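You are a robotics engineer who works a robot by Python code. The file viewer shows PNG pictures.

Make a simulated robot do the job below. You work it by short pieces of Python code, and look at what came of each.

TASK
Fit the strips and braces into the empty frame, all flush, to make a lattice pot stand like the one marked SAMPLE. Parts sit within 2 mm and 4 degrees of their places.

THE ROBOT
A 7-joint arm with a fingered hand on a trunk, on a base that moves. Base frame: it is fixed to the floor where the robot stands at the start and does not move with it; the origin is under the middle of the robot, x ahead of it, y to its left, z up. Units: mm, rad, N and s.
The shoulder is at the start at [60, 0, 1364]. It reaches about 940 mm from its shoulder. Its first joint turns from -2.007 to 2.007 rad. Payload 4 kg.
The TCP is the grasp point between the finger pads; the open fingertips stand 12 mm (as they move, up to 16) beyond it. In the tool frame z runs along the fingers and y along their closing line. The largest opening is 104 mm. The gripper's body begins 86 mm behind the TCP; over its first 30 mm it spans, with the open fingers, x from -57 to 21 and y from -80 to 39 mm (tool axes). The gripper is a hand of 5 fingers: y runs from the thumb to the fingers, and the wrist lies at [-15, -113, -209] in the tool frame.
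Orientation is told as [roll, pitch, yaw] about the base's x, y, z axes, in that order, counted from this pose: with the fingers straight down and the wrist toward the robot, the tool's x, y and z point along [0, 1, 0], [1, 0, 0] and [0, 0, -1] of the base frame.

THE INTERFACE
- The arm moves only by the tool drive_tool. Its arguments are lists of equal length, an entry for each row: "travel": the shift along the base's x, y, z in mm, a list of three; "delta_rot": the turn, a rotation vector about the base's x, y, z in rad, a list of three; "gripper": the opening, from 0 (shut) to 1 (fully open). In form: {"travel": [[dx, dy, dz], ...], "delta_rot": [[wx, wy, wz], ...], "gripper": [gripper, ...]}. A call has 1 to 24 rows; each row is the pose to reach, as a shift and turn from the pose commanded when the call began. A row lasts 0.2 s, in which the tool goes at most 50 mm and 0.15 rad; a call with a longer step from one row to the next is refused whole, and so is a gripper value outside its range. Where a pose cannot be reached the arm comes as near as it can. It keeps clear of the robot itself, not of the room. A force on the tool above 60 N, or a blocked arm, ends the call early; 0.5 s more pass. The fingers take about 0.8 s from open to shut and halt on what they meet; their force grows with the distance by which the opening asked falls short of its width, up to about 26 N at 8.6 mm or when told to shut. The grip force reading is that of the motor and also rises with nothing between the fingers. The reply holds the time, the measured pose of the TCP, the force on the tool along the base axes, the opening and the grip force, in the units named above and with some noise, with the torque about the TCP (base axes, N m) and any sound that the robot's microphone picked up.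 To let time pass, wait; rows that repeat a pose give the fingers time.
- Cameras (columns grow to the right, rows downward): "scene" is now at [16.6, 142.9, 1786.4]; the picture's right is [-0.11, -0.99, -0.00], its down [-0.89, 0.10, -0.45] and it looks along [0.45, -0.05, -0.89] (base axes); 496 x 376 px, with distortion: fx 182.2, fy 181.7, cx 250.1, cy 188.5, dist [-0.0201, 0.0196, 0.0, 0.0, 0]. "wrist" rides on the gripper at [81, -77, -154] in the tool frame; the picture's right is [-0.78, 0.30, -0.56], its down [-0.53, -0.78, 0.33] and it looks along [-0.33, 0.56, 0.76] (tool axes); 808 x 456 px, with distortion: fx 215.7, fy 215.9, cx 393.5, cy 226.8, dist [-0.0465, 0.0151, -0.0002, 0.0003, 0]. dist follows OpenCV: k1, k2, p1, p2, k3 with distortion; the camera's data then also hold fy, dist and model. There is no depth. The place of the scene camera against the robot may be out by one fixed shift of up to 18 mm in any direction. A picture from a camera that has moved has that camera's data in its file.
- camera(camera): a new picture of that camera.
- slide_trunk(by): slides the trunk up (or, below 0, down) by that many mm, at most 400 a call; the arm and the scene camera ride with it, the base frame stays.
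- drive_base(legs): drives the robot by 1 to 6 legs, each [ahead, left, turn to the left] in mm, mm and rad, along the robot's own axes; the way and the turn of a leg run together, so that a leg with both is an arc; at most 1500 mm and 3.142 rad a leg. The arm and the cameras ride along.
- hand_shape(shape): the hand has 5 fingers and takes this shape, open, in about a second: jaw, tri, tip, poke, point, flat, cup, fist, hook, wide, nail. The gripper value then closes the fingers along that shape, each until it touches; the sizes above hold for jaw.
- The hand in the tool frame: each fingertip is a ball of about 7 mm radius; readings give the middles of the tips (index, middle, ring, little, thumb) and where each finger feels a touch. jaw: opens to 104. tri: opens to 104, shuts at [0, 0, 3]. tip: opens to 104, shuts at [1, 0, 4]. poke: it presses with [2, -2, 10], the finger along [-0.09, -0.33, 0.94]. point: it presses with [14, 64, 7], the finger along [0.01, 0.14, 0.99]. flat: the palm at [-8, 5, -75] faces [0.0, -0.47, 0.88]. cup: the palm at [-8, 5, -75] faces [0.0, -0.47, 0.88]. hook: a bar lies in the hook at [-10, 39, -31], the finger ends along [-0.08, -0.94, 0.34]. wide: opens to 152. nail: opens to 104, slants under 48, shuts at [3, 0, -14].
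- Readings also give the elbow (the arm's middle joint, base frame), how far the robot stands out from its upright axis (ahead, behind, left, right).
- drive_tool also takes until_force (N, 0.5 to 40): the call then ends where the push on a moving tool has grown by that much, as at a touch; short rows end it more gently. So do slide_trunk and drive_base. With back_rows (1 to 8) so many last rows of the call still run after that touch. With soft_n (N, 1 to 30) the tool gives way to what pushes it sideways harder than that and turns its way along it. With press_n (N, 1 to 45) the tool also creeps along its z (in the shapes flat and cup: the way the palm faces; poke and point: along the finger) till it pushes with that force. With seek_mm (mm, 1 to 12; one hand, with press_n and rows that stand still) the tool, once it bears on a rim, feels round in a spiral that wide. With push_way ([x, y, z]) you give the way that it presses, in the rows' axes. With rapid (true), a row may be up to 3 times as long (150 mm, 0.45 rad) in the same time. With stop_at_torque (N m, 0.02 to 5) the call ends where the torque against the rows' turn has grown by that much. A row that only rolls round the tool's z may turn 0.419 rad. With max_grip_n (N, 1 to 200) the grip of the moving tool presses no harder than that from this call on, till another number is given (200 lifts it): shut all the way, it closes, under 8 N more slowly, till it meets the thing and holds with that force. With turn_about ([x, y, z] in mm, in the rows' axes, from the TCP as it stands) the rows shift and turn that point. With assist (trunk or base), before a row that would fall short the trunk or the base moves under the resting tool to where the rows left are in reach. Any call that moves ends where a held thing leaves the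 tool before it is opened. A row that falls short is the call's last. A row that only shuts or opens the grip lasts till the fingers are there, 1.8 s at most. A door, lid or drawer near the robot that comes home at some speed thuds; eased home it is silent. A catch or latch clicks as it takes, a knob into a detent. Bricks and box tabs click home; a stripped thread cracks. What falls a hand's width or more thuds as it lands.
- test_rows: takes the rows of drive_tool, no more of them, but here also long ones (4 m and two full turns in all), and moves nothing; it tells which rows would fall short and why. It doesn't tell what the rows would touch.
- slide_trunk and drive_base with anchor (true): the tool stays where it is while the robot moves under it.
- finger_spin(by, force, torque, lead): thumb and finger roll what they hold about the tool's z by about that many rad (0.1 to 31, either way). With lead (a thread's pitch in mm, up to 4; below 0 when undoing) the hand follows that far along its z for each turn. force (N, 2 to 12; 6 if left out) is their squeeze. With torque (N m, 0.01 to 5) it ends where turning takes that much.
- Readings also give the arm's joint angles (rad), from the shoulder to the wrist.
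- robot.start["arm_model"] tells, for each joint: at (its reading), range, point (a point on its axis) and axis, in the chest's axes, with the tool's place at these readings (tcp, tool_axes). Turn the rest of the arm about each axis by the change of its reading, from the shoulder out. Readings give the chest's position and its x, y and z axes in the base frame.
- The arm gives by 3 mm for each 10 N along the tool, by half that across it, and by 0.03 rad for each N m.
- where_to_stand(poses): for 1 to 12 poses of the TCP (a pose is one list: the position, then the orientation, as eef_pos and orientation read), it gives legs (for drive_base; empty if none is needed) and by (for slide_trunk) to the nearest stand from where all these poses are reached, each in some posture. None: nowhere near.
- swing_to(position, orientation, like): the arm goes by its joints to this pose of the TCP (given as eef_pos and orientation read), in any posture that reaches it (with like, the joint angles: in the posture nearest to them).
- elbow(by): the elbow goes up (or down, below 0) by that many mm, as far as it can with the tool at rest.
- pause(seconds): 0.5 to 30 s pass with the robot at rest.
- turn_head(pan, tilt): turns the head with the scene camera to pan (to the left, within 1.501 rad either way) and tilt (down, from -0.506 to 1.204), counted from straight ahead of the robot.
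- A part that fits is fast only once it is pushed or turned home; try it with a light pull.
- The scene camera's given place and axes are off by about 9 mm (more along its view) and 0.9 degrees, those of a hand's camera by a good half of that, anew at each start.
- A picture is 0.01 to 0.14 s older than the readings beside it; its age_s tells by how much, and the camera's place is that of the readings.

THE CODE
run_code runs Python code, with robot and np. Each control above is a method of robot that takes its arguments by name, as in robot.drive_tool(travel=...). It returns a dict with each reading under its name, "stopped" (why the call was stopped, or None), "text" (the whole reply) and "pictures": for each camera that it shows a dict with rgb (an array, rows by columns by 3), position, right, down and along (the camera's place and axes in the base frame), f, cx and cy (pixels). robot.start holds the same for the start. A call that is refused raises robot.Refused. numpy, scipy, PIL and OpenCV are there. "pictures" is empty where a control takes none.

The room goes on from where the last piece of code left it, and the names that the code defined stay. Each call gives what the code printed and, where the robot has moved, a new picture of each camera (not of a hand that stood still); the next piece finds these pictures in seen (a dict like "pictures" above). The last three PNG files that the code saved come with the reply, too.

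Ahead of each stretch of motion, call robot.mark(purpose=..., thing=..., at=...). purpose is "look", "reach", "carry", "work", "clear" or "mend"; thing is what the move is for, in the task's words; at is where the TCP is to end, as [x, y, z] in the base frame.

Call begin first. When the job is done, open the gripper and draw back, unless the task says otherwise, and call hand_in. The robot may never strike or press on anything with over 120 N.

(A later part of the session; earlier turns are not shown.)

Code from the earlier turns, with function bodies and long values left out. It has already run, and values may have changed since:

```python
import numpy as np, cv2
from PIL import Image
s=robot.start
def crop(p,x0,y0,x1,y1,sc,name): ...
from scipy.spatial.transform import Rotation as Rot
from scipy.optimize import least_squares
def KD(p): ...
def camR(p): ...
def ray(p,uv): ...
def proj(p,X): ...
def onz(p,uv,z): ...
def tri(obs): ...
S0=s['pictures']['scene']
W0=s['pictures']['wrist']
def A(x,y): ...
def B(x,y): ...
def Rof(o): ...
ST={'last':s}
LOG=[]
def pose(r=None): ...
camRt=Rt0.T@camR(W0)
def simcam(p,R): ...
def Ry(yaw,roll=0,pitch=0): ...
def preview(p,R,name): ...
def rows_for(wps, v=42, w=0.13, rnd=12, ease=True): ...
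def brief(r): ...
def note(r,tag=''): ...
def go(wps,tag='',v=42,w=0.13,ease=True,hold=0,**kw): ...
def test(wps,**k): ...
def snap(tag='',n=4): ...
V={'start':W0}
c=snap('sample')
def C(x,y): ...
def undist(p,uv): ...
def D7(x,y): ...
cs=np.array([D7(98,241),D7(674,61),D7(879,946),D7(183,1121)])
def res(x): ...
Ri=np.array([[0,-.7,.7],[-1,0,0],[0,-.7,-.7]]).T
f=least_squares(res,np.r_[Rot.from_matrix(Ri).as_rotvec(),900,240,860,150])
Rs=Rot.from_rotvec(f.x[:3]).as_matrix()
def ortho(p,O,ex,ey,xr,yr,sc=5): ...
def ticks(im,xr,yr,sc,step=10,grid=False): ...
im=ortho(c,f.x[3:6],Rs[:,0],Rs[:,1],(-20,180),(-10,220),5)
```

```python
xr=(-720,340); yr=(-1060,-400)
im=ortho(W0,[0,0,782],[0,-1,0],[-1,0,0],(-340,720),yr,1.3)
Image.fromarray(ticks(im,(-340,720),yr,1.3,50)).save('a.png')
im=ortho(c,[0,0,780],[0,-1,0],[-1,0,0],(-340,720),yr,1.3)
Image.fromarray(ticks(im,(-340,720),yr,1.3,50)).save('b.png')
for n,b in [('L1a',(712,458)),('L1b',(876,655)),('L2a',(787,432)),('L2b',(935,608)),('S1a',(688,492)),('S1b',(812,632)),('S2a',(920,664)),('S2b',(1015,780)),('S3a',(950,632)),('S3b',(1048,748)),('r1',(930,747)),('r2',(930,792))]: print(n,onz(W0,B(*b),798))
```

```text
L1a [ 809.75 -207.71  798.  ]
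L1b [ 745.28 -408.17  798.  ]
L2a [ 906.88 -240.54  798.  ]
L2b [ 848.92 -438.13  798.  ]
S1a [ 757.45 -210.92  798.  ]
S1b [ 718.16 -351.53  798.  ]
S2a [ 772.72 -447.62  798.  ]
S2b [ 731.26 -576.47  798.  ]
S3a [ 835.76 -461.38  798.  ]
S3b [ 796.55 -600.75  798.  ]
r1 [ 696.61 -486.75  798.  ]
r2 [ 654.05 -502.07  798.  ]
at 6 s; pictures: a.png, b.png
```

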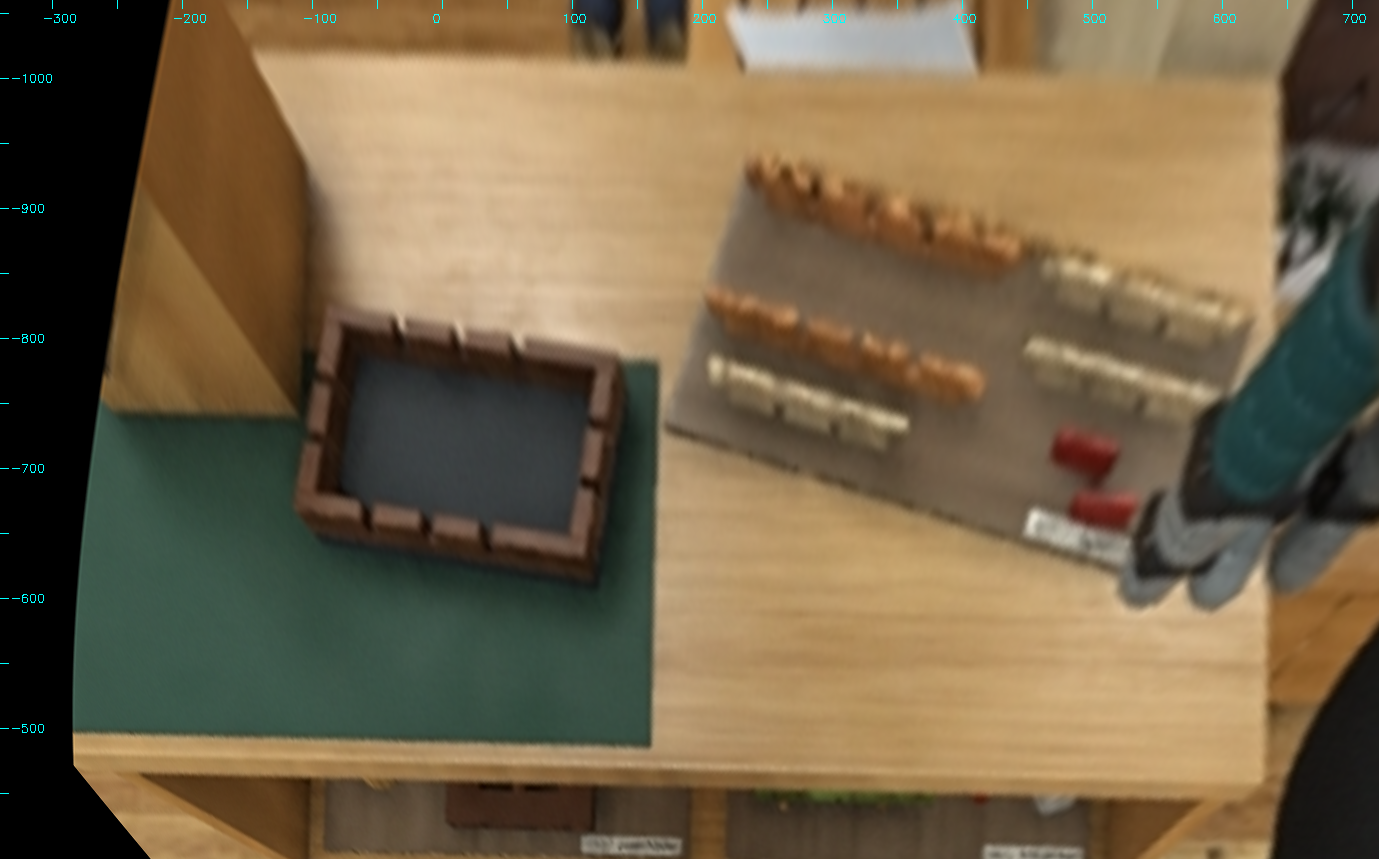

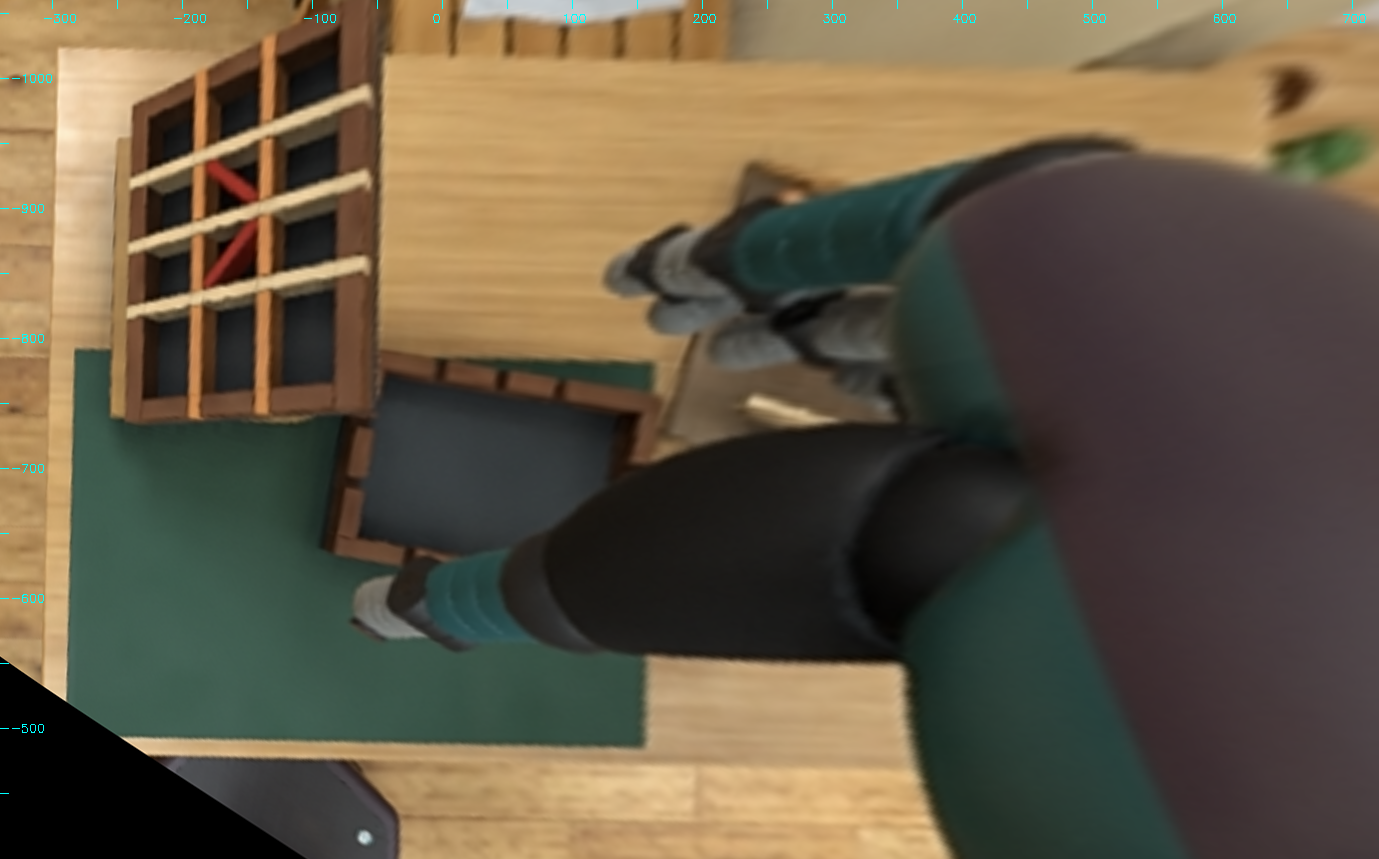

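```python
am=s['arm_model']; q0=np.array(am['at']); AX=np.array(am['axis']); AX/=np.linalg.norm(AX,axis=1)[:,None]; PT=np.array(am['point']); RNG=np.array(am['range'])
def fk(q):
    R=np.eye(3);t=np.zeros(3);pts=[]
    for i in range(7):
        pts.append(R@PT[i]+t)
        Ri=Rot.from_rotvec(AX[i]*(q[i]-q0[i])).as_matrix(); ti=PT[i]-Ri@PT[i]
        t=R@ti+t;R=R@Ri
    return R@np.array(am['tcp'])+t,R@np.array(am['tool_axes']).T,pts
def ik(p,R,chest,qi):
    def rs(q):
        a,b,_=fk(q); return np.r_[(a+chest-p),300*Rot.from_matrix(b@R.T).as_rotvec(),0.3*(q-qi)]
    f=least_squares(rs,np.clip(qi,RNG[:,0]+.06,RNG[:,1]-.06),bounds=(RNG[:,0]+.05,RNG[:,1]-.05))
    return f.x,np.linalg.norm(f.fun[:6])
ch=np.array([110,-150,1140.])
for n,p,y,qi in [('L2',[878,-340,797],-.29,[.3,1,0,1,.5,.5,-2.5]),('L1',[778,-308,797],-.29,[.3,1,0,1,.5,.5,-2.5]),('S3',[816,-531,797],-.29,[.6,1,0,1,.5,.5,-2.5]),('put0',[725,-12,805],-.15,[-.3,1,0,1,.5,-.5,0]),('put180',[683,-18,805],2.99,[-.3,1,0,1,0,1.5,0]),('put90',[710,30,805],1.42,[-.3,1,0,1,.7,.8,-1.8])]:
    print(n,ik(np.array(p),Ry(y),ch,np.array(qi)))
print(robot.where_to_stand(poses=[[878,-340,797,0,0,-.29],[816,-531,797,0,0,-.29],[683,-18,805,0,0,2.99],[710,30,805,0,0,1.42],[725,-12,805,0,0,-.15]])['text'])
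```

```text
L2 (array([ 0.08,  1.39, -0.48,  0.87,  0.97,  0.37, -0.55]), np.float64(0.0023708171923448327))
L1 (array([ 0.47,  1.14,  0.29,  1.41,  1.26, -0.19, -1.47]), np.float64(0.0011055759123672847))
S3 (array([ 0.51,  1.45, -0.27,  0.68,  0.84,  0.49, -0.82]), np.float64(0.0019814321088538977))
put0 (array([-0.58,  1.06, -0.36,  1.63,  0.62, -0.08, -0.  ]), np.float64(0.0007040280240221033))
put180 (array([-0.02,  1.44,  0.52,  0.74, -0.27,  1.63, -2.66]), np.float64(0.001154299927056014))
put90 (array([-0.05,  1.15,  0.11,  1.3 ,  0.86,  0.72, -2.01]), np.float64(0.00039124995122785704))
legs: [[150.0, -225.0, 0.0]]
by: -300.0
at 6 s; pictures: scene, wrist
```

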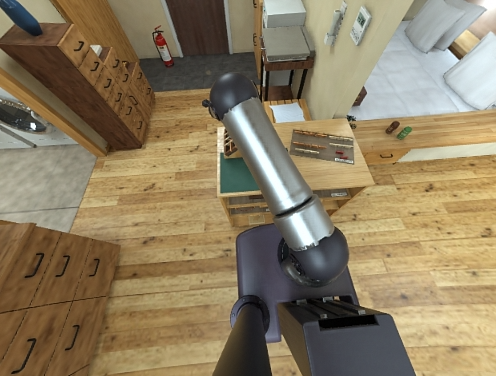

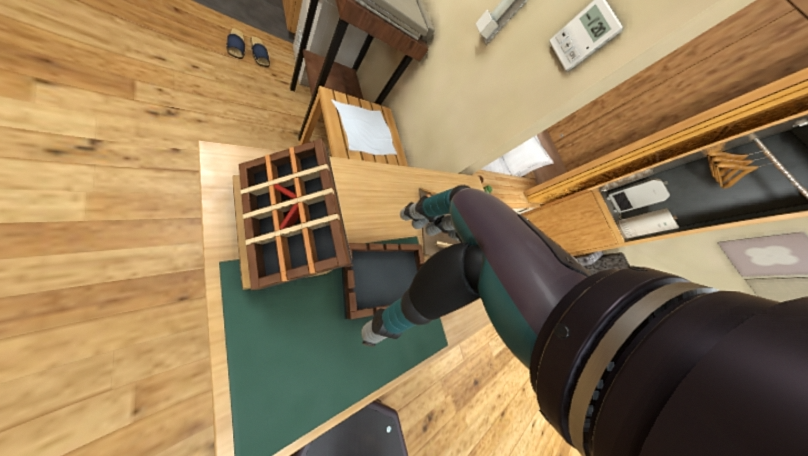

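```python
crop(W0,100,90,420,310,3.5,'a.png')
for uv in [(165,198),(331,287)]: print(onz(W0,uv,0))
for uv in [(214,280),(222,327),(148,247)]: print([onz(W0,uv,z) for z in (250,350)])
print(onz(S0,(231,228),0),onz(S0,(330,217),0))
```

```text
[497.04 290.15  -0.  ]
[ 486.51 -619.67    0.  ]
[array([ 249.8 , -135.43,  250.  ]), array([ 242.08, -150.25,  350.  ])]
[array([ 121.17, -254.91,  250.  ]), array([ 125.68, -258.37,  350.  ])]
[array([260.71,  94.05, 250.  ]), array([251.94,  57.41, 350.  ])]
[493.78 281.17   0.  ] [ 493.51 -729.24    0.  ]
at 6 s; pictures: a.png
```

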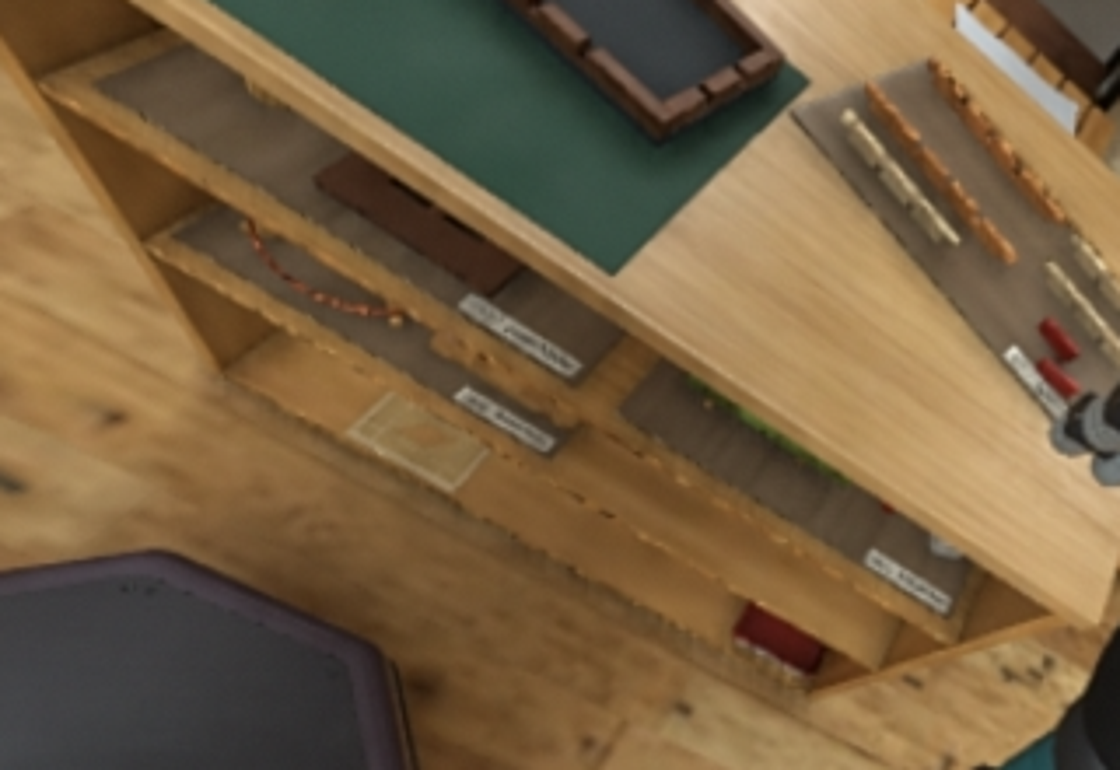

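```python
robot.mark(purpose="reach",thing="the strips (working stand at the table)",at=[840,-40,1067])
r=note(robot.drive_base(legs=[[140,-190,0]]))
print(r['robot x, y, heading'],r['chest position'])
if not r['stopped']:
    r=note(robot.slide_trunk(by=-250,anchor=True))
    print(r['text'])
```

```text
t 7.7 stop None pos [842.5, -49.1, 1068.0] ori [-0.002, 0.003, -0.703] F [-0.2, 0.0, -0.3] T [-0.02, -0.01, -0.02] w 103.5 gf 0.1
[137.1, -197.7, 0.001] [141.8, -195.2, 1362.4]
t 11.9 stop None pos [842.4, -48.7, 1068.4] ori [-0.002, 0.003, -0.703] F [-0.5, 0.2, -0.1] T [0.01, 0.02, 0.03] w 103.5 gf 0.0
time_s: 11.9
eef_pos: [842.4, -48.7, 1068.4]
orientation: [-0.002, 0.003, -0.703]
wrist_force: [-0.5, 0.2, -0.1]
ft_torque: [0.01, 0.02, 0.03]
gripper_width: 103.5
grip_force: 0.0
shape: jaw
fingertips: [[6.2, 58.3, 3.0], [-11.7, 58.7, 4.1], [-27.7, 58.6, 0.3], [-43.1, 56.9, -18.7], [0.2, -58.7, 2.3]]
joint angles: [-0.394, 0.773, -0.049, 1.044, 2.541, -1.066, -1.848]
elbow: [423.4, -105.8, 1361.1]
trunk travel left (down, up): [-693.0, 297.0]
robot x, y, heading: [137.2, -197.9, 0.001]
stands out: [763.0, 276.0, 277.0, 276.0]
chest position: [140.0, -195.3, 1113.4]
chest axes: [[1.0, -0.0033, -0.0019], [0.0033, 1.0, -0.0013], [0.0019, 0.0013, 1.0]]
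head pan, tilt: [-0.112, 1.105]
at 12 s; pictures: scene, wrist
```

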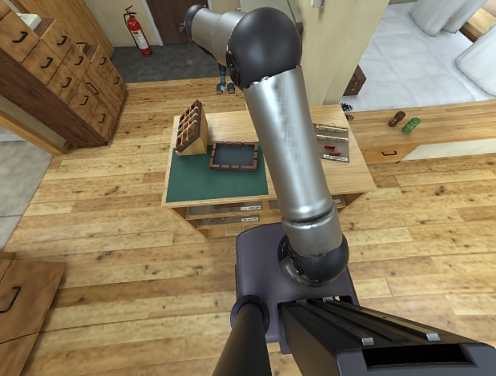

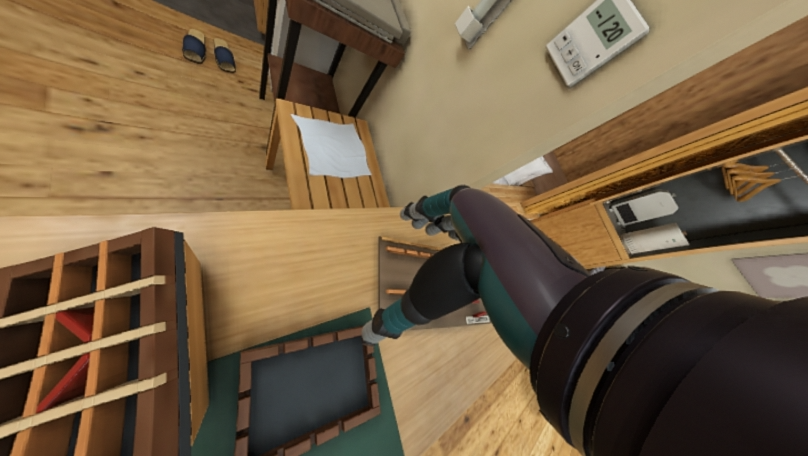

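```python
c=snap('stand')
ST['cp'],ST['cR']=pose()
robot.mark(purpose="reach",thing="far long strip",at=[880,-340,797])
r=note(robot.hand_shape(shape='tri')); print(r['fingertips'])
wp=[([876,-335,865],Ry(-0.29),0.38)]
t=test(wp)
if 'every row' in t['text']:
    r=go(wp,'preL2'); print(r['text'])
    c=snap('preL2')
```

```text
t 12.8 stop None pos [841.7, -48.0, 1067.2] ori [-0.002, 0.003, -0.703] F [-0.3, 0.7, 0.0] T [0.01, -0.01, 0.01] w 102.0 gf 0.0
[[8.9, 57.9, 3.2], [-9.4, 59.3, 3.9], [-25.3, -6.9, -50.6], [-35.7, -8.1, -55.3], [0.2, -58.7, 2.3]]
every row is in reach
fingertips at the last pose, as now bent (base frame): [[934.0, -343.0, 861.0], [930.0, -360.0, 860.0], [861.0, -357.0, 915.0], [857.0, -367.0, 919.0], [819.0, -318.0, 862.0]]
t 16.3 stop None pos [876.4, -334.7, 863.5] ori [0.0, 0.001, -0.293] F [0.5, -0.1, 0.3] T [0.01, 0.05, 0.01] w 40.4 gf 0.0
time_s: 16.3
eef_pos: [876.4, -334.7, 863.5]
orientation: [0.0, 0.001, -0.293]
wrist_force: [0.5, -0.1, 0.3]
ft_torque: [0.01, 0.05, 0.01]
gripper_width: 40.4
grip_force: 0.0
shape: tri
fingertips: [[9.2, 27.4, 4.2], [-8.1, 27.3, 3.3], [-24.7, -6.7, -54.9], [-36.2, -8.2, -62.0], [-0.2, -27.7, 3.1]]
joint angles: [0.363, 1.049, 0.278, 1.211, 2.349, -0.325, -2.468]
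elbow: [483.9, -305.2, 1287.9]
joints allow a turn about the tool's z of: [1.571, -0.349]
trunk travel left (down, up): [-693.0, 297.0]
robot x, y, heading: [137.2, -197.9, 0.001]
stands out: [798.0, 276.0, 276.0, 276.0]
chest position: [140.8, -196.4, 1114.0]
chest axes: [[1.0, -0.0033, -0.0021], [0.0033, 1.0, -0.0001], [0.0021, 0.0001, 1.0]]
head pan, tilt: [-0.112, 1.105]
at 16 s; pictures: scene, wrist
```

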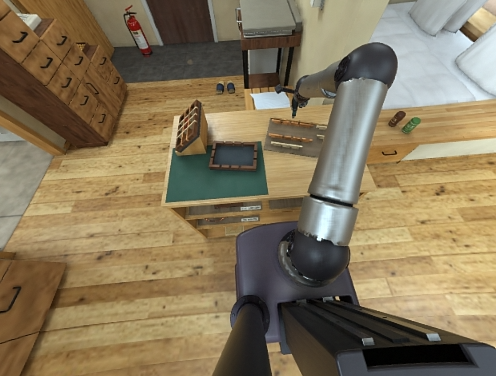

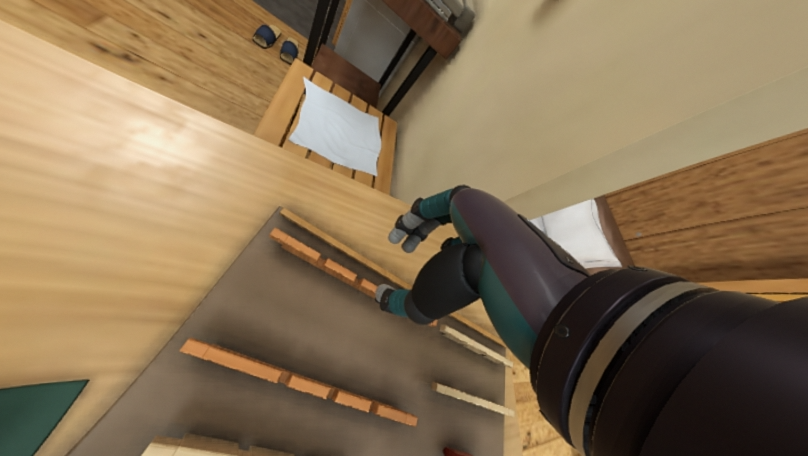

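```python
crop(c,255,190,465,340,5.5,'a.png')
crop(c,130,320,530,456,3.5,'b.png')
crop(V['stand'],220,225,510,456,4.5,'c.png')
# consistency of tool pose from the readings and from the camera's given place
for tag,r_,w in LOG:
    p_,R_=pose(r_); print(tag,R_.T@(w['position']-p_),1000*Rot.from_matrix((R_.T@camR(w))@camRt.T).as_rotvec())
```

```text
start [  81.53  -75.19 -153.59] [0. 0. 0.]
at 16 s; pictures: a.png, b.png, c.png
```

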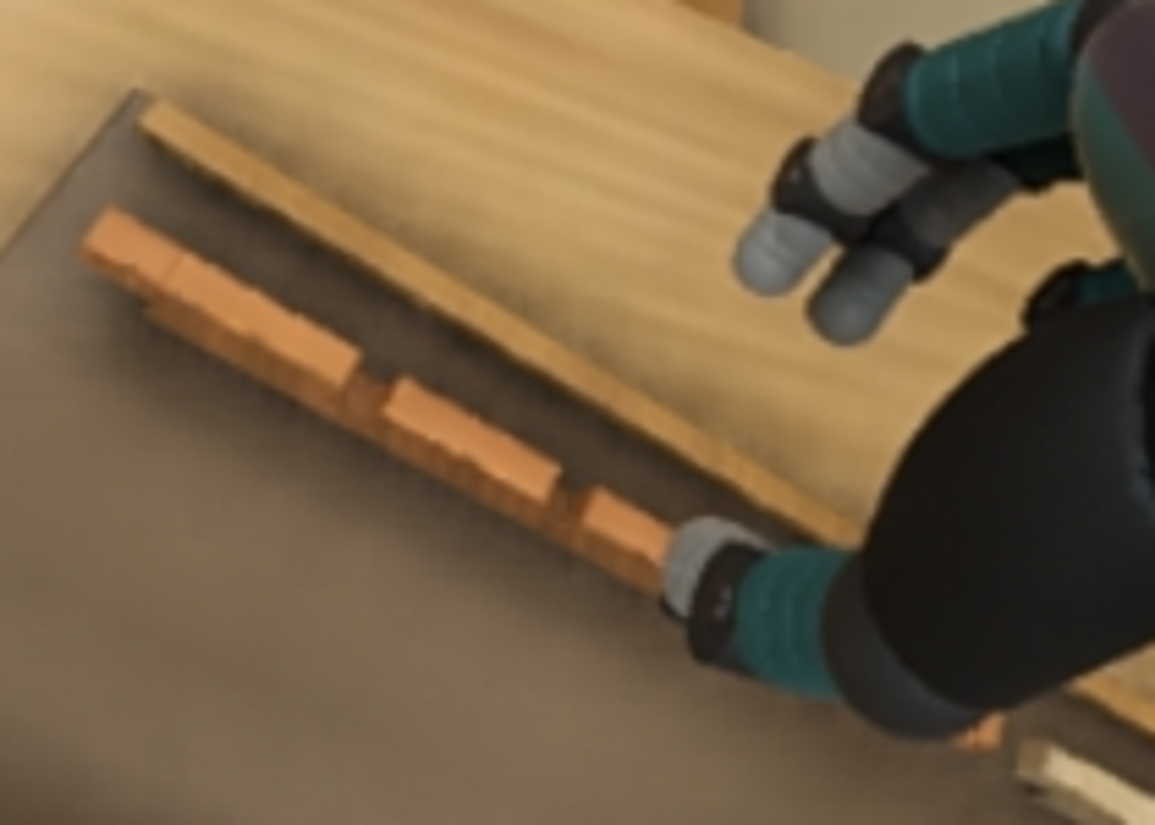

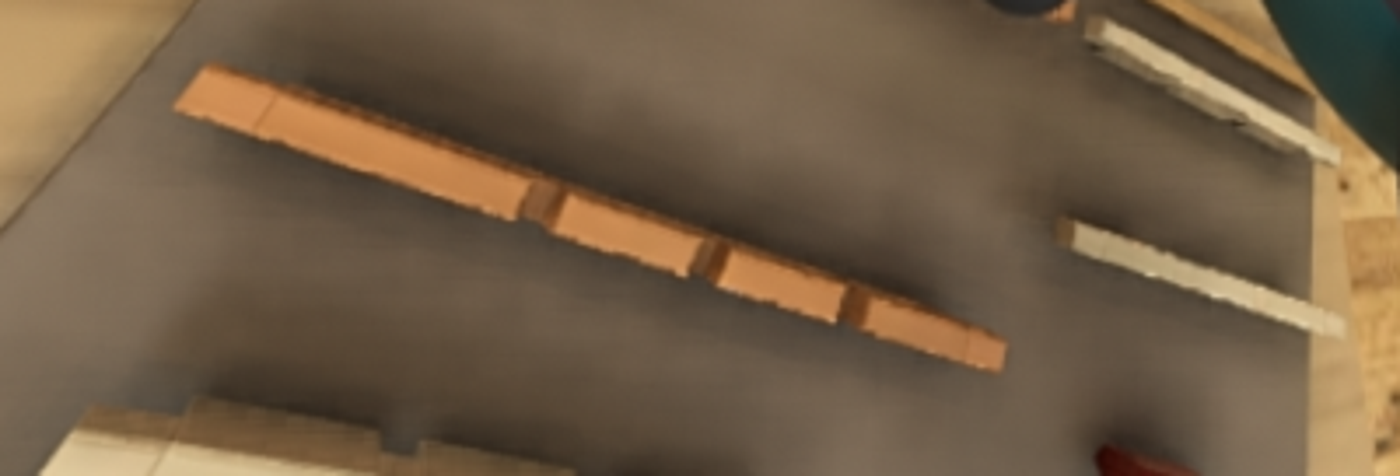

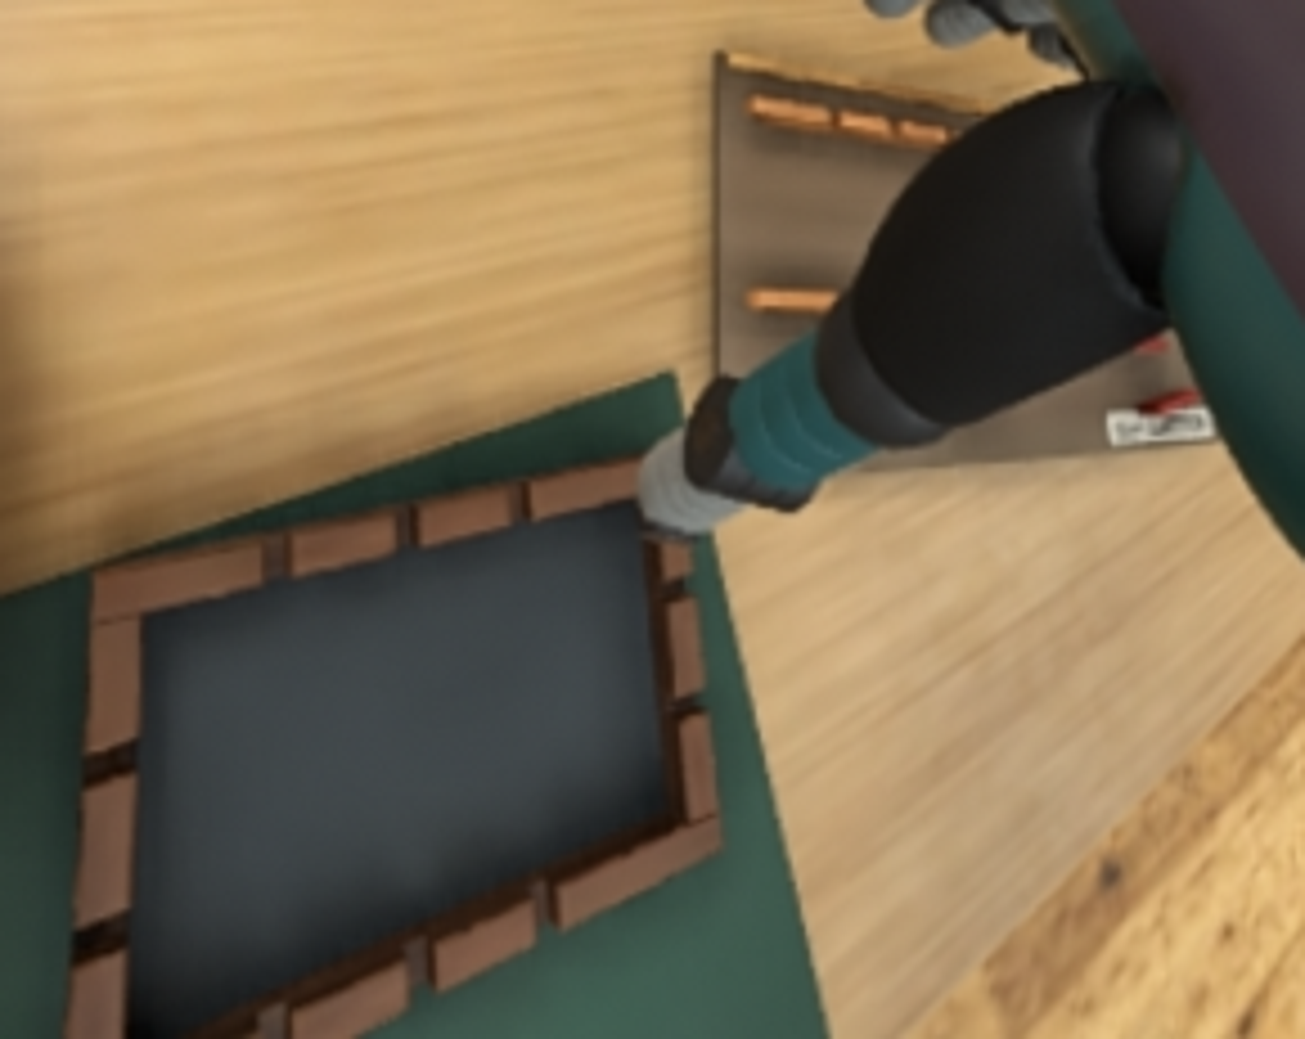

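```python
def mk(x0,y0,sc): return lambda x,y:(x0+x/sc-.5,y0+y/sc-.5)
a_=mk(255,190,5.5); b_=mk(130,320,3.5); c_=mk(220,225,4.5); d_=mk(330,225,7); e_=mk(210,35,7)
P2,SD,SM=V['preL2'],V['stand'],V['sample']
for n,obs in [('L2 left end',[(P2,a_(96,224)),(SD,c_(750,104)),(W0,B(787,432))]),
 ('L2 n1',[(P2,a_(371,385)),(SD,c_(834,117))]),('L2 n2',[(P2,a_(571,492)),(SD,c_(895,126))]),
 ('L1 left',[(P2,b_(191,86)),(SD,c_(749,298)),(W0,B(712,458))]),
 ('L1 right',[(P2,b_(1004,357)),(W0,B(878,655))]),
 ('tray fl',[(P2,a_(135,88)),(SD,c_(718,50)),(SM,C(1047,240))]),
 ('rim',[(P2,a_(147,110)),(SD,c_(727,58))]),
 ('mat fr',[(P2,(88.5,378.8)),(SD,c_(674,369)),(SM,d_(608,78)),(W0,e_(851,548))]),
 ('frame nr',[(SD,c_(721,847)),(W0,e_(555,632))]),
 ('frame fl',[(SD,c_(92,570)),(W0,e_(393,96))]),
 ('slot f2',[(SD,c_(405,528)),(SM,d_(384,154)),(W0,e_(578,285))]),
 ('slot l1',[(SD,c_(102,935)),(SM,d_(151,457)),(W0,e_(205,155))]),
 ]:
    X,e=tri(obs); print(n,X,np.array(e))
p_,R_=pose(); print(R_.T@(P2['position']-p_),1000*Rot.from_matrix((R_.T@camR(P2))@camRt.T).as_rotvec())
```

```text
L2 left end [ 902.96 -237.65  800.52] [3.11 1.2  3.15]
L2 n1 [ 884.68 -284.31  808.44] [0.15 0.15]
L2 n2 [ 871.94 -323.87  811.4 ] [0.29 0.29]
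L1 left [ 807.18 -205.97  799.67] [1.6  0.91 2.06]
L1 right [ 742.46 -409.44  802.52] [0.83 0.83]
tray fl [ 936.49 -234.64  785.06] [1.78 2.11 2.72]
rim [ 930.68 -236.75  792.36] [0.42 0.42]
mat fr [ 784.86 -165.05  778.72] [2.41 1.31 2.38 0.46]
frame nr [ 606.58 -118.38  808.82] [0.11 0.11]
frame fl [791.65  68.76 808.35] [0.41 0.41]
slot f2 [766.55 -26.32 810.23] [1.56 3.72 2.64]
slot l1 [691.97  78.2  808.99] [1.32 3.   2.  ]
[  82.86  -77.27 -154.42] [0.32 4.72 2.49]
at 16 s; pictures: none, as the robot has not moved
```

```python
RD={'start':([243.4,-372.5,1147.3],[0.002,0.002,-0.001]),'sample':([702.5,151.5,1067.5],[-0.002,0.003,-0.7]),'stand':([842.4,-48.7,1068.4],[-0.002,0.003,-0.703]),'preL2':([876.4,-334.7,863.5],[0.0,0.001,-0.293])}
for k,(p_,o_) in RD.items():
    R_=Rof(o_); w=V[k]; print(k,R_.T@(w['position']-p_),1000*Rot.from_matrix((R_.T@camR(w))@camRt.T).as_rotvec(), (R_.T@camR(w)).T.round(4).tolist())
print([ (p['position'].tolist(),p['along'].tolist(),p['age_s']) for p in P2['all']]); print(seen['wrist']['position'],seen['wrist']['along'].tolist())
print(ST['last']['pictures'].keys())
```

```text
start [  81.53  -75.19 -153.59] [0. 0. 0.] [[-0.7752, 0.2969, -0.5576], [-0.5359, -0.7765, 0.3316], [-0.3345, 0.5559, 0.761]]
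sample [  81.4   -77.78 -154.03] [-0.25  1.38  0.81] [[-0.7762, 0.2961, -0.5566], [-0.5348, -0.7768, 0.3325], [-0.3339, 0.5558, 0.7613]]
stand [  81.86  -76.12 -154.14] [-0.21  1.43  2.3 ] [[-0.7767, 0.295, -0.5566], [-0.5336, -0.7776, 0.3325], [-0.3347, 0.5552, 0.7613]]
preL2 [  82.86  -77.27 -154.42] [0.32 4.72 2.49] [[-0.7786, 0.2951, -0.5539], [-0.5324, -0.7779, 0.3339], [-0.3323, 0.5548, 0.7627]]
[([826.5, -233.1, 1018.0], [0.4344, -0.4782, -0.7633], 0.032), ([826.5, -233.1, 1018.0], [0.4344, -0.4782, -0.7633], 0.032), ([826.5, -233.1, 1018.0], [0.4344, -0.4782, -0.7633], 0.032), ([826.5, -233.1, 1018.0], [0.4344, -0.4782, -0.7633], 0.032)]
[ 826.5 -233.1 1018. ] [0.4344, -0.4782, -0.7633]
dict_keys([])
at 16 s; pictures: none, as the robot has not moved
```

```python
def axes(yaw): return np.array([np.cos(yaw),np.sin(yaw),0]),np.array([-np.sin(yaw),np.cos(yaw),0])
def top(p,ctr,yaw,xr=(-120,120),yr=(-85,85),sc=5):
    # picture: right = -b (robot's right), up = +a (away)
    a,b=axes(yaw); return ticks(ortho(p,ctr,-b,-a,xr,yr,sc),xr,yr,sc)
Image.fromarray(top(SD,[699,-25,809],-0.185)).save('a.png')
im1=top(P2,[775,-307,802],-0.305,yr=(-20,20),sc=6); im2=top(P2,[871,-338,802],-0.305,yr=(-40,20),sc=6)
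Image.fromarray(np.vstack([im1,im2])).save('b.png')
```

```text
at 16 s; pictures: a.png, b.png
```

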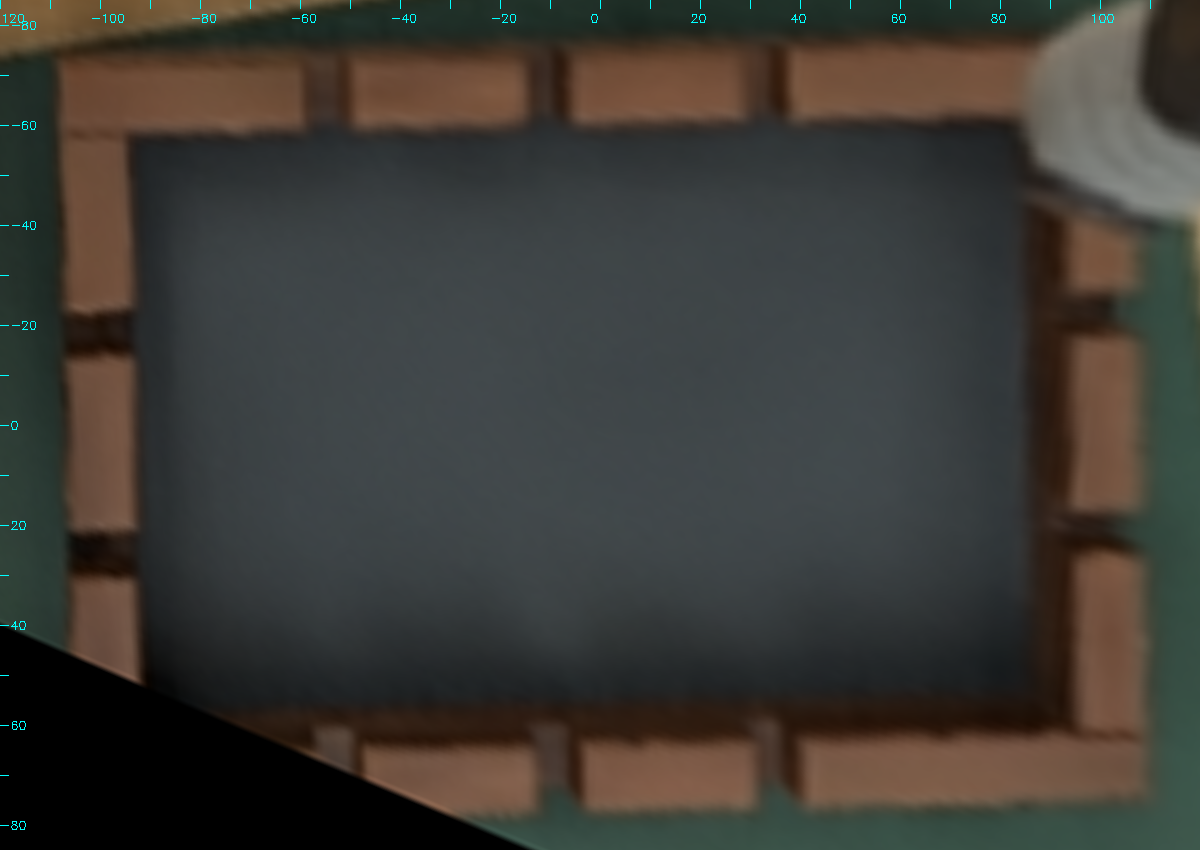

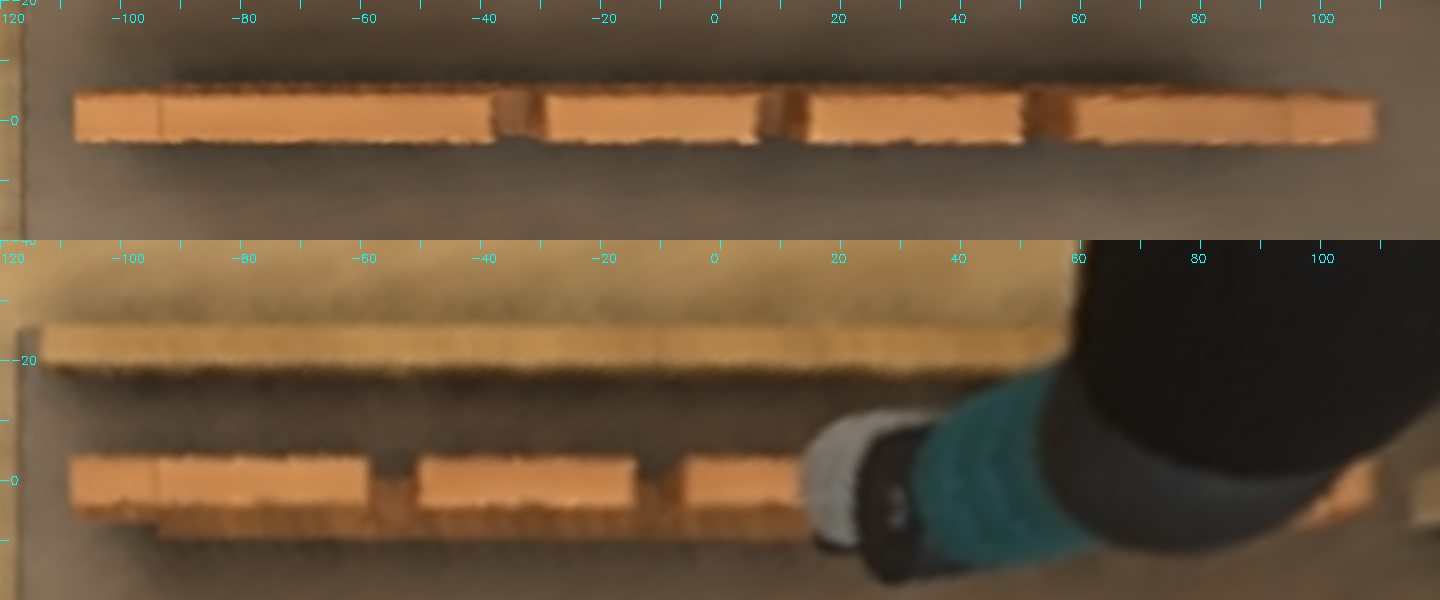

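```python
from scipy.ndimage import map_coordinates
CT=np.array([81.9,-76.6,-154.0])
CR=Rot.from_matrix(np.array([Rof(o).T@camR(V[k]) for k,(p,o) in RD.items()])).mean().as_matrix()
def toolpose(w):
    R=camR(w)@CR.T; return np.array(w['position'])-R@CT,R
def fproj(cam,P):
    o,Rc=cam; Xc=(P-o)@Rc; z=np.maximum(Xc[:,2],1); x=Xc[:,0]/z; y=Xc[:,1]/z
    k1,k2,p1,p2,k3=W0['dist']; r2=x*x+y*y; d=1+k1*r2+k2*r2*r2
    return np.c_[W0['f']*(x*d+2*p1*x*y+p2*(r2+2*x*x))+W0['cx'],W0['fy']*(y*d+p1*(r2+2*y*y)+2*p2*x*y)+W0['cy']]
def camof(w,m,dv=np.zeros(6),bm=None):
    # m: mount error (tool frame shift mm, rotvec mrad); dv: error of this view (base frame)
    p,R=toolpose(w); R=Rot.from_rotvec(dv[3:]/1000).as_matrix()@R; p=p+dv[:3]
    if bm is not None:
        Rb=Rot.from_rotvec([0,0,bm[2]/1000]).as_matrix(); R=Rb@R; p=Rb@p+np.r_[bm[:2],0]
    return p+R@(CT+m[:3]), R@Rot.from_rotvec(m[3:]/1000).as_matrix()@CR
def withcam(w,cam):
    c=dict(w); c['position']=cam[0]; c['right'],c['down'],c['along']=cam[1].T; return c
# local axes: u = along the long side to the robot's right, v = away, w = up
def basis(yaw):
    a,b=axes(yaw); return np.array([-b,a,[0,0,1]]).T
def seg(a,b,n,mar=1.5):
    a=np.array(a,float);b=np.array(b,float);L=np.linalg.norm(b-a);t=(b-a)/L
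    ss=np.linspace(mar,L-mar,n) if n>1 else np.array([L/2])
    return a+ss[:,None]*t,np.tile(t,(n,1))
def rect(u0,u1,v0,v1,nu,nv,skip=''):
    # edges of a bright top face; returns points, tangents (face lies to the left of the tangent)
    E=[]
    if 'n' not in skip:E.append(seg((u0,v0,0),(u1,v0,0),nu))
    if 'r' not in skip:E.append(seg((u1,v0,0),(u1,v1,0),nv))
    if 'f' not in skip:E.append(seg((u1,v1,0),(u0,v1,0),nu))
    if 'l' not in skip:E.append(seg((u0,v1,0),(u0,v0,0),nv))
    return E
def cat(E): return np.vstack([e[0] for e in E]),np.vstack([e[1] for e in E])
def frame_edges(d):
    L,Wd,wl,pi,s0,sw=d[:6]; E=[]; h=sw/2
    us=[-L/2+wl,s0-h,s0+h,s0+pi-h,s0+pi+h,s0+2*pi-h,s0+2*pi+h,L/2-wl]
    for v0,v1 in((-Wd/2,-Wd/2+wl),(Wd/2-wl,Wd/2)):
        for i in range(4): E+=rect(us[2*i],us[2*i+1],v0,v1,8,4,'l' if i==0 else 'r' if i==3 else '')
    vs=[-Wd/2+wl,-pi/2-h,-pi/2+h,pi/2-h,pi/2+h,Wd/2-wl]
    for u0,u1 in((-L/2,-L/2+wl),(L/2-wl,L/2)):
        for i in range(3): E+=rect(u0,u1,vs[2*i],vs[2*i+1],4,8,'n' if i==0 else 'f' if i==2 else '')
    return cat(E)
def long_edges(d):
    L,Wd,wl,pi,s0,sw,th,nw=d[:8]; h=nw/2; E=[]
    us=[-L/2,s0-h,s0+h,s0+pi-h,s0+pi+h,s0+2*pi-h,s0+2*pi+h,L/2]
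    for i in range(4): E+=rect(us[2*i],us[2*i+1],-th/2,th/2,(12,9,9,16)[i],3)
    return cat(E)
def place(PTs,pos,R): return PTs[0]@R.T+pos,PTs[1]@R.T
def handmask(w):
    return w.get('mask')
def find_edges(w,cam,P,T,rng=2.0,minc=3.0,ch=(0.8,0.2,0.0)):
    # the top faces are brighter (in red) than what lies beside them
    g=w.get('g_'+str(ch))
    if g is None: g=w['g_'+str(ch)]=np.asarray(w['rgb'],float)@np.array(ch)
    q=fproj(cam,P); t=fproj(cam,P+0.5*T)-q; t/=np.linalg.norm(t,axis=1)[:,None]
    n=np.c_[t[:,1],-t[:,0]]  # toward the face (picture y is down)
    ss=np.arange(-rng-0.6,rng+0.61,0.1); prof=0
    for a in(-0.7,0,0.7):
        X=q[:,None]+ss[None,:,None]*n[:,None]+a*t[:,None]
        prof=prof+map_coordinates(g,[X[...,1],X[...,0]],order=3,mode='nearest',prefilter=True)/3
    gr=(prof[:,12:]-prof[:,:-12])/1.2; sm=ss[6:-6]
    k=gr.argmax(1); amp=gr[np.arange(len(k)),k]
    ok=(k>0)&(k<len(sm)-1)&(amp>minc)&(q[:,0]>3)&(q[:,0]<804)&(q[:,1]>3)&(q[:,1]<452)
    if w.get('mask') is not None:
        qi=np.clip(np.round(q).astype(int),0,[807,455]); ok&=w['mask'][qi[:,1],qi[:,0]]==0
    return q+sm[k][:,None]*n,n,ok,amp
def setmask(w,polys):
    m=np.zeros((456,808),np.uint8)
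    for p in polys: cv2.fillPoly(m,[np.array(p,np.int32)],1)
    w['mask']=m
openhand=[(397,212),(415,196),(462,180),(520,200),(808,280),(808,456),(540,456),(520,360),(482,305),(430,328),(395,346),(368,349),(358,326),(375,304),(402,290),(420,258),(418,236)]
for k in('start','stand','sample'): setmask(V[k],[openhand])
setmask(SM,[openhand,[(230,130),(328,130),(355,266),(240,300)]])
setmask(P2,[[(385,238),(400,210),(462,180),(520,200),(808,280),(808,456),(540,456),(520,360),(482,305),(430,327),(408,324),(372,310),(372,284),(408,282),(420,256),(400,256)]])
def efit(model,x0,prior,rngs=(4,3,2,1.5,1.5),sig=0.25,verbose=True):
    x=np.array(x0,float)
    for rg in rngs:
        obs=[find_edges(w,cam,P,T,rg,**kw) for (w,cam,P,T,kw) in model(x)]
        def rs(x):
            out=[prior(x)]
            for (w,cam,P,T,kw),(q,n,ok,amp) in zip(model(x),obs):
                e=((fproj(cam,P)-q)*n).sum(1)[ok]/sig
                out.append(np.sign(e)*np.sqrt(2*np.log1p(e*e/2)))
            return np.concatenate(out)
        f=least_squares(rs,x,max_nfev=25,x_scale='jac'); x=f.x
    if verbose:
        print('edges',[(int(o[2].sum()),round(float(np.median(np.abs(((fproj(m[1],m[2])-o[0])*o[1]).sum(1)[o[2]]))),2) if o[2].any() else None) for m,o in zip(model(x),obs)])
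    sd=np.sqrt(np.diag(np.linalg.pinv(f.jac.T@f.jac)))
    return x,sd,obs
DIM0=np.array([216,152,14,44,-54,8.6,8,8.6])
names=['start','sample','stand','preL2']
def unpack(x): return x[:6],x[6:9],x[9:17],x[17:21],x[21:25],x[25:28],x[28:].reshape(-1,6)
def model(x):
    m,bm,d,F,L1,L2,dv=unpack(x); out=[]
    fe=place(frame_edges(d),F[:3],basis(F[3]/1000)); le=long_edges(d)
    l1=place(le,L1[:3],basis(L1[3]/1000+np.pi)); l2=place(le,np.r_[L2[:2],L1[2]],basis(L2[2]/1000))
    for i,k in enumerate(names):
        cam=camof(V[k],m,dv[i],bm if i<2 else None)
        if k!='preL2': out.append((V[k],cam,*fe,{}))
        if k!='sample': out+= [(V[k],cam,*l1,{}),(V[k],cam,*l2,{})]
    return out
x0=np.r_[np.zeros(9),DIM0,698,-25.5,809,-172,775,-307.7,802,-305,871,-338,-305,np.zeros(24)]
def prior(x):
    m,bm,d,F,L1,L2,dv=unpack(x)
    return np.r_[m[:3]/3,m[3:]/6,bm/[2,2,3],(d-DIM0)/3,(dv/[.5,.5,.5,1.5,1.5,1.5]).ravel()]
x,sd,obs=efit(model,x0,prior,rngs=(2.5,2,2,1.5,1.5))
for a,b in zip(unpack(x),unpack(sd)): print(a,'+-',b if b.ndim==1 else '')
def overlay(items,box,sc,name=None):
    w=items[0][0]; x0,y0,x1,y1=box
    im=cv2.resize(np.clip(np.asarray(w['rgb'],np.float32)[y0:y1,x0:x1],0,255),None,fx=sc,fy=sc,interpolation=cv2.INTER_CUBIC).clip(0,255).astype(np.uint8)
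    for it in items:
        for u in fproj(it[1],it[2]): cv2.circle(im,(int(round((u[0]-x0+.5)*sc-.5)),int(round((u[1]-y0+.5)*sc-.5))),1,(0,255,255),-1)
    if name: Image.fromarray(im).save(name)
    return im
M=model(x)
overlay([m for m in M if m[0] is W0],(210,40,440,200),5,'a.png');overlay([m for m in M if m[0] is SD],(220,230,450,456),5,'b.png');overlay([m for m in M if m[0] is P2],(170,215,450,440),4,'c.png')
```

```text
edges [(260, 0.11), (111, 0.29), (84, 0.29), (142, 0.2), (240, 0.19), (14, 0.1), (53, 0.1), (116, 0.11), (66, 0.12)]
[-0.38 -2.13 -0.06  2.05 -0.36 -7.11] +- [1.92 1.82 3.   1.16 1.14 2.09]
[ 1.44 -1.81  0.04] +- [0.91 1.23 1.35]
[214.17 150.96  13.43  43.73 -53.67   9.14   7.81   8.84] +- [0.38 0.29 0.06 0.09 0.12 0.09 0.04 0.1 ]
[ 695.33  -24.05  808.95 -157.07] +- [2.01 2.07 3.09 2.11]
[ 773.35 -306.97  804.   -299.18] +- [1.73 1.81 3.08 2.31]
[ 868.21 -336.16 -301.29] +- [1.6  1.66 2.54]
[[ 0.08  0.06  0.19 -1.61 -0.71  0.56]
 [ 0.01 -0.18  0.65 -0.67  0.    0.18]
 [ 0.11  0.34 -0.64  0.95  0.54 -0.04]
 [-0.2  -0.23 -0.2   1.71 -0.35 -0.21]] +-
at 16 s; pictures: a.png, b.png, c.png
```

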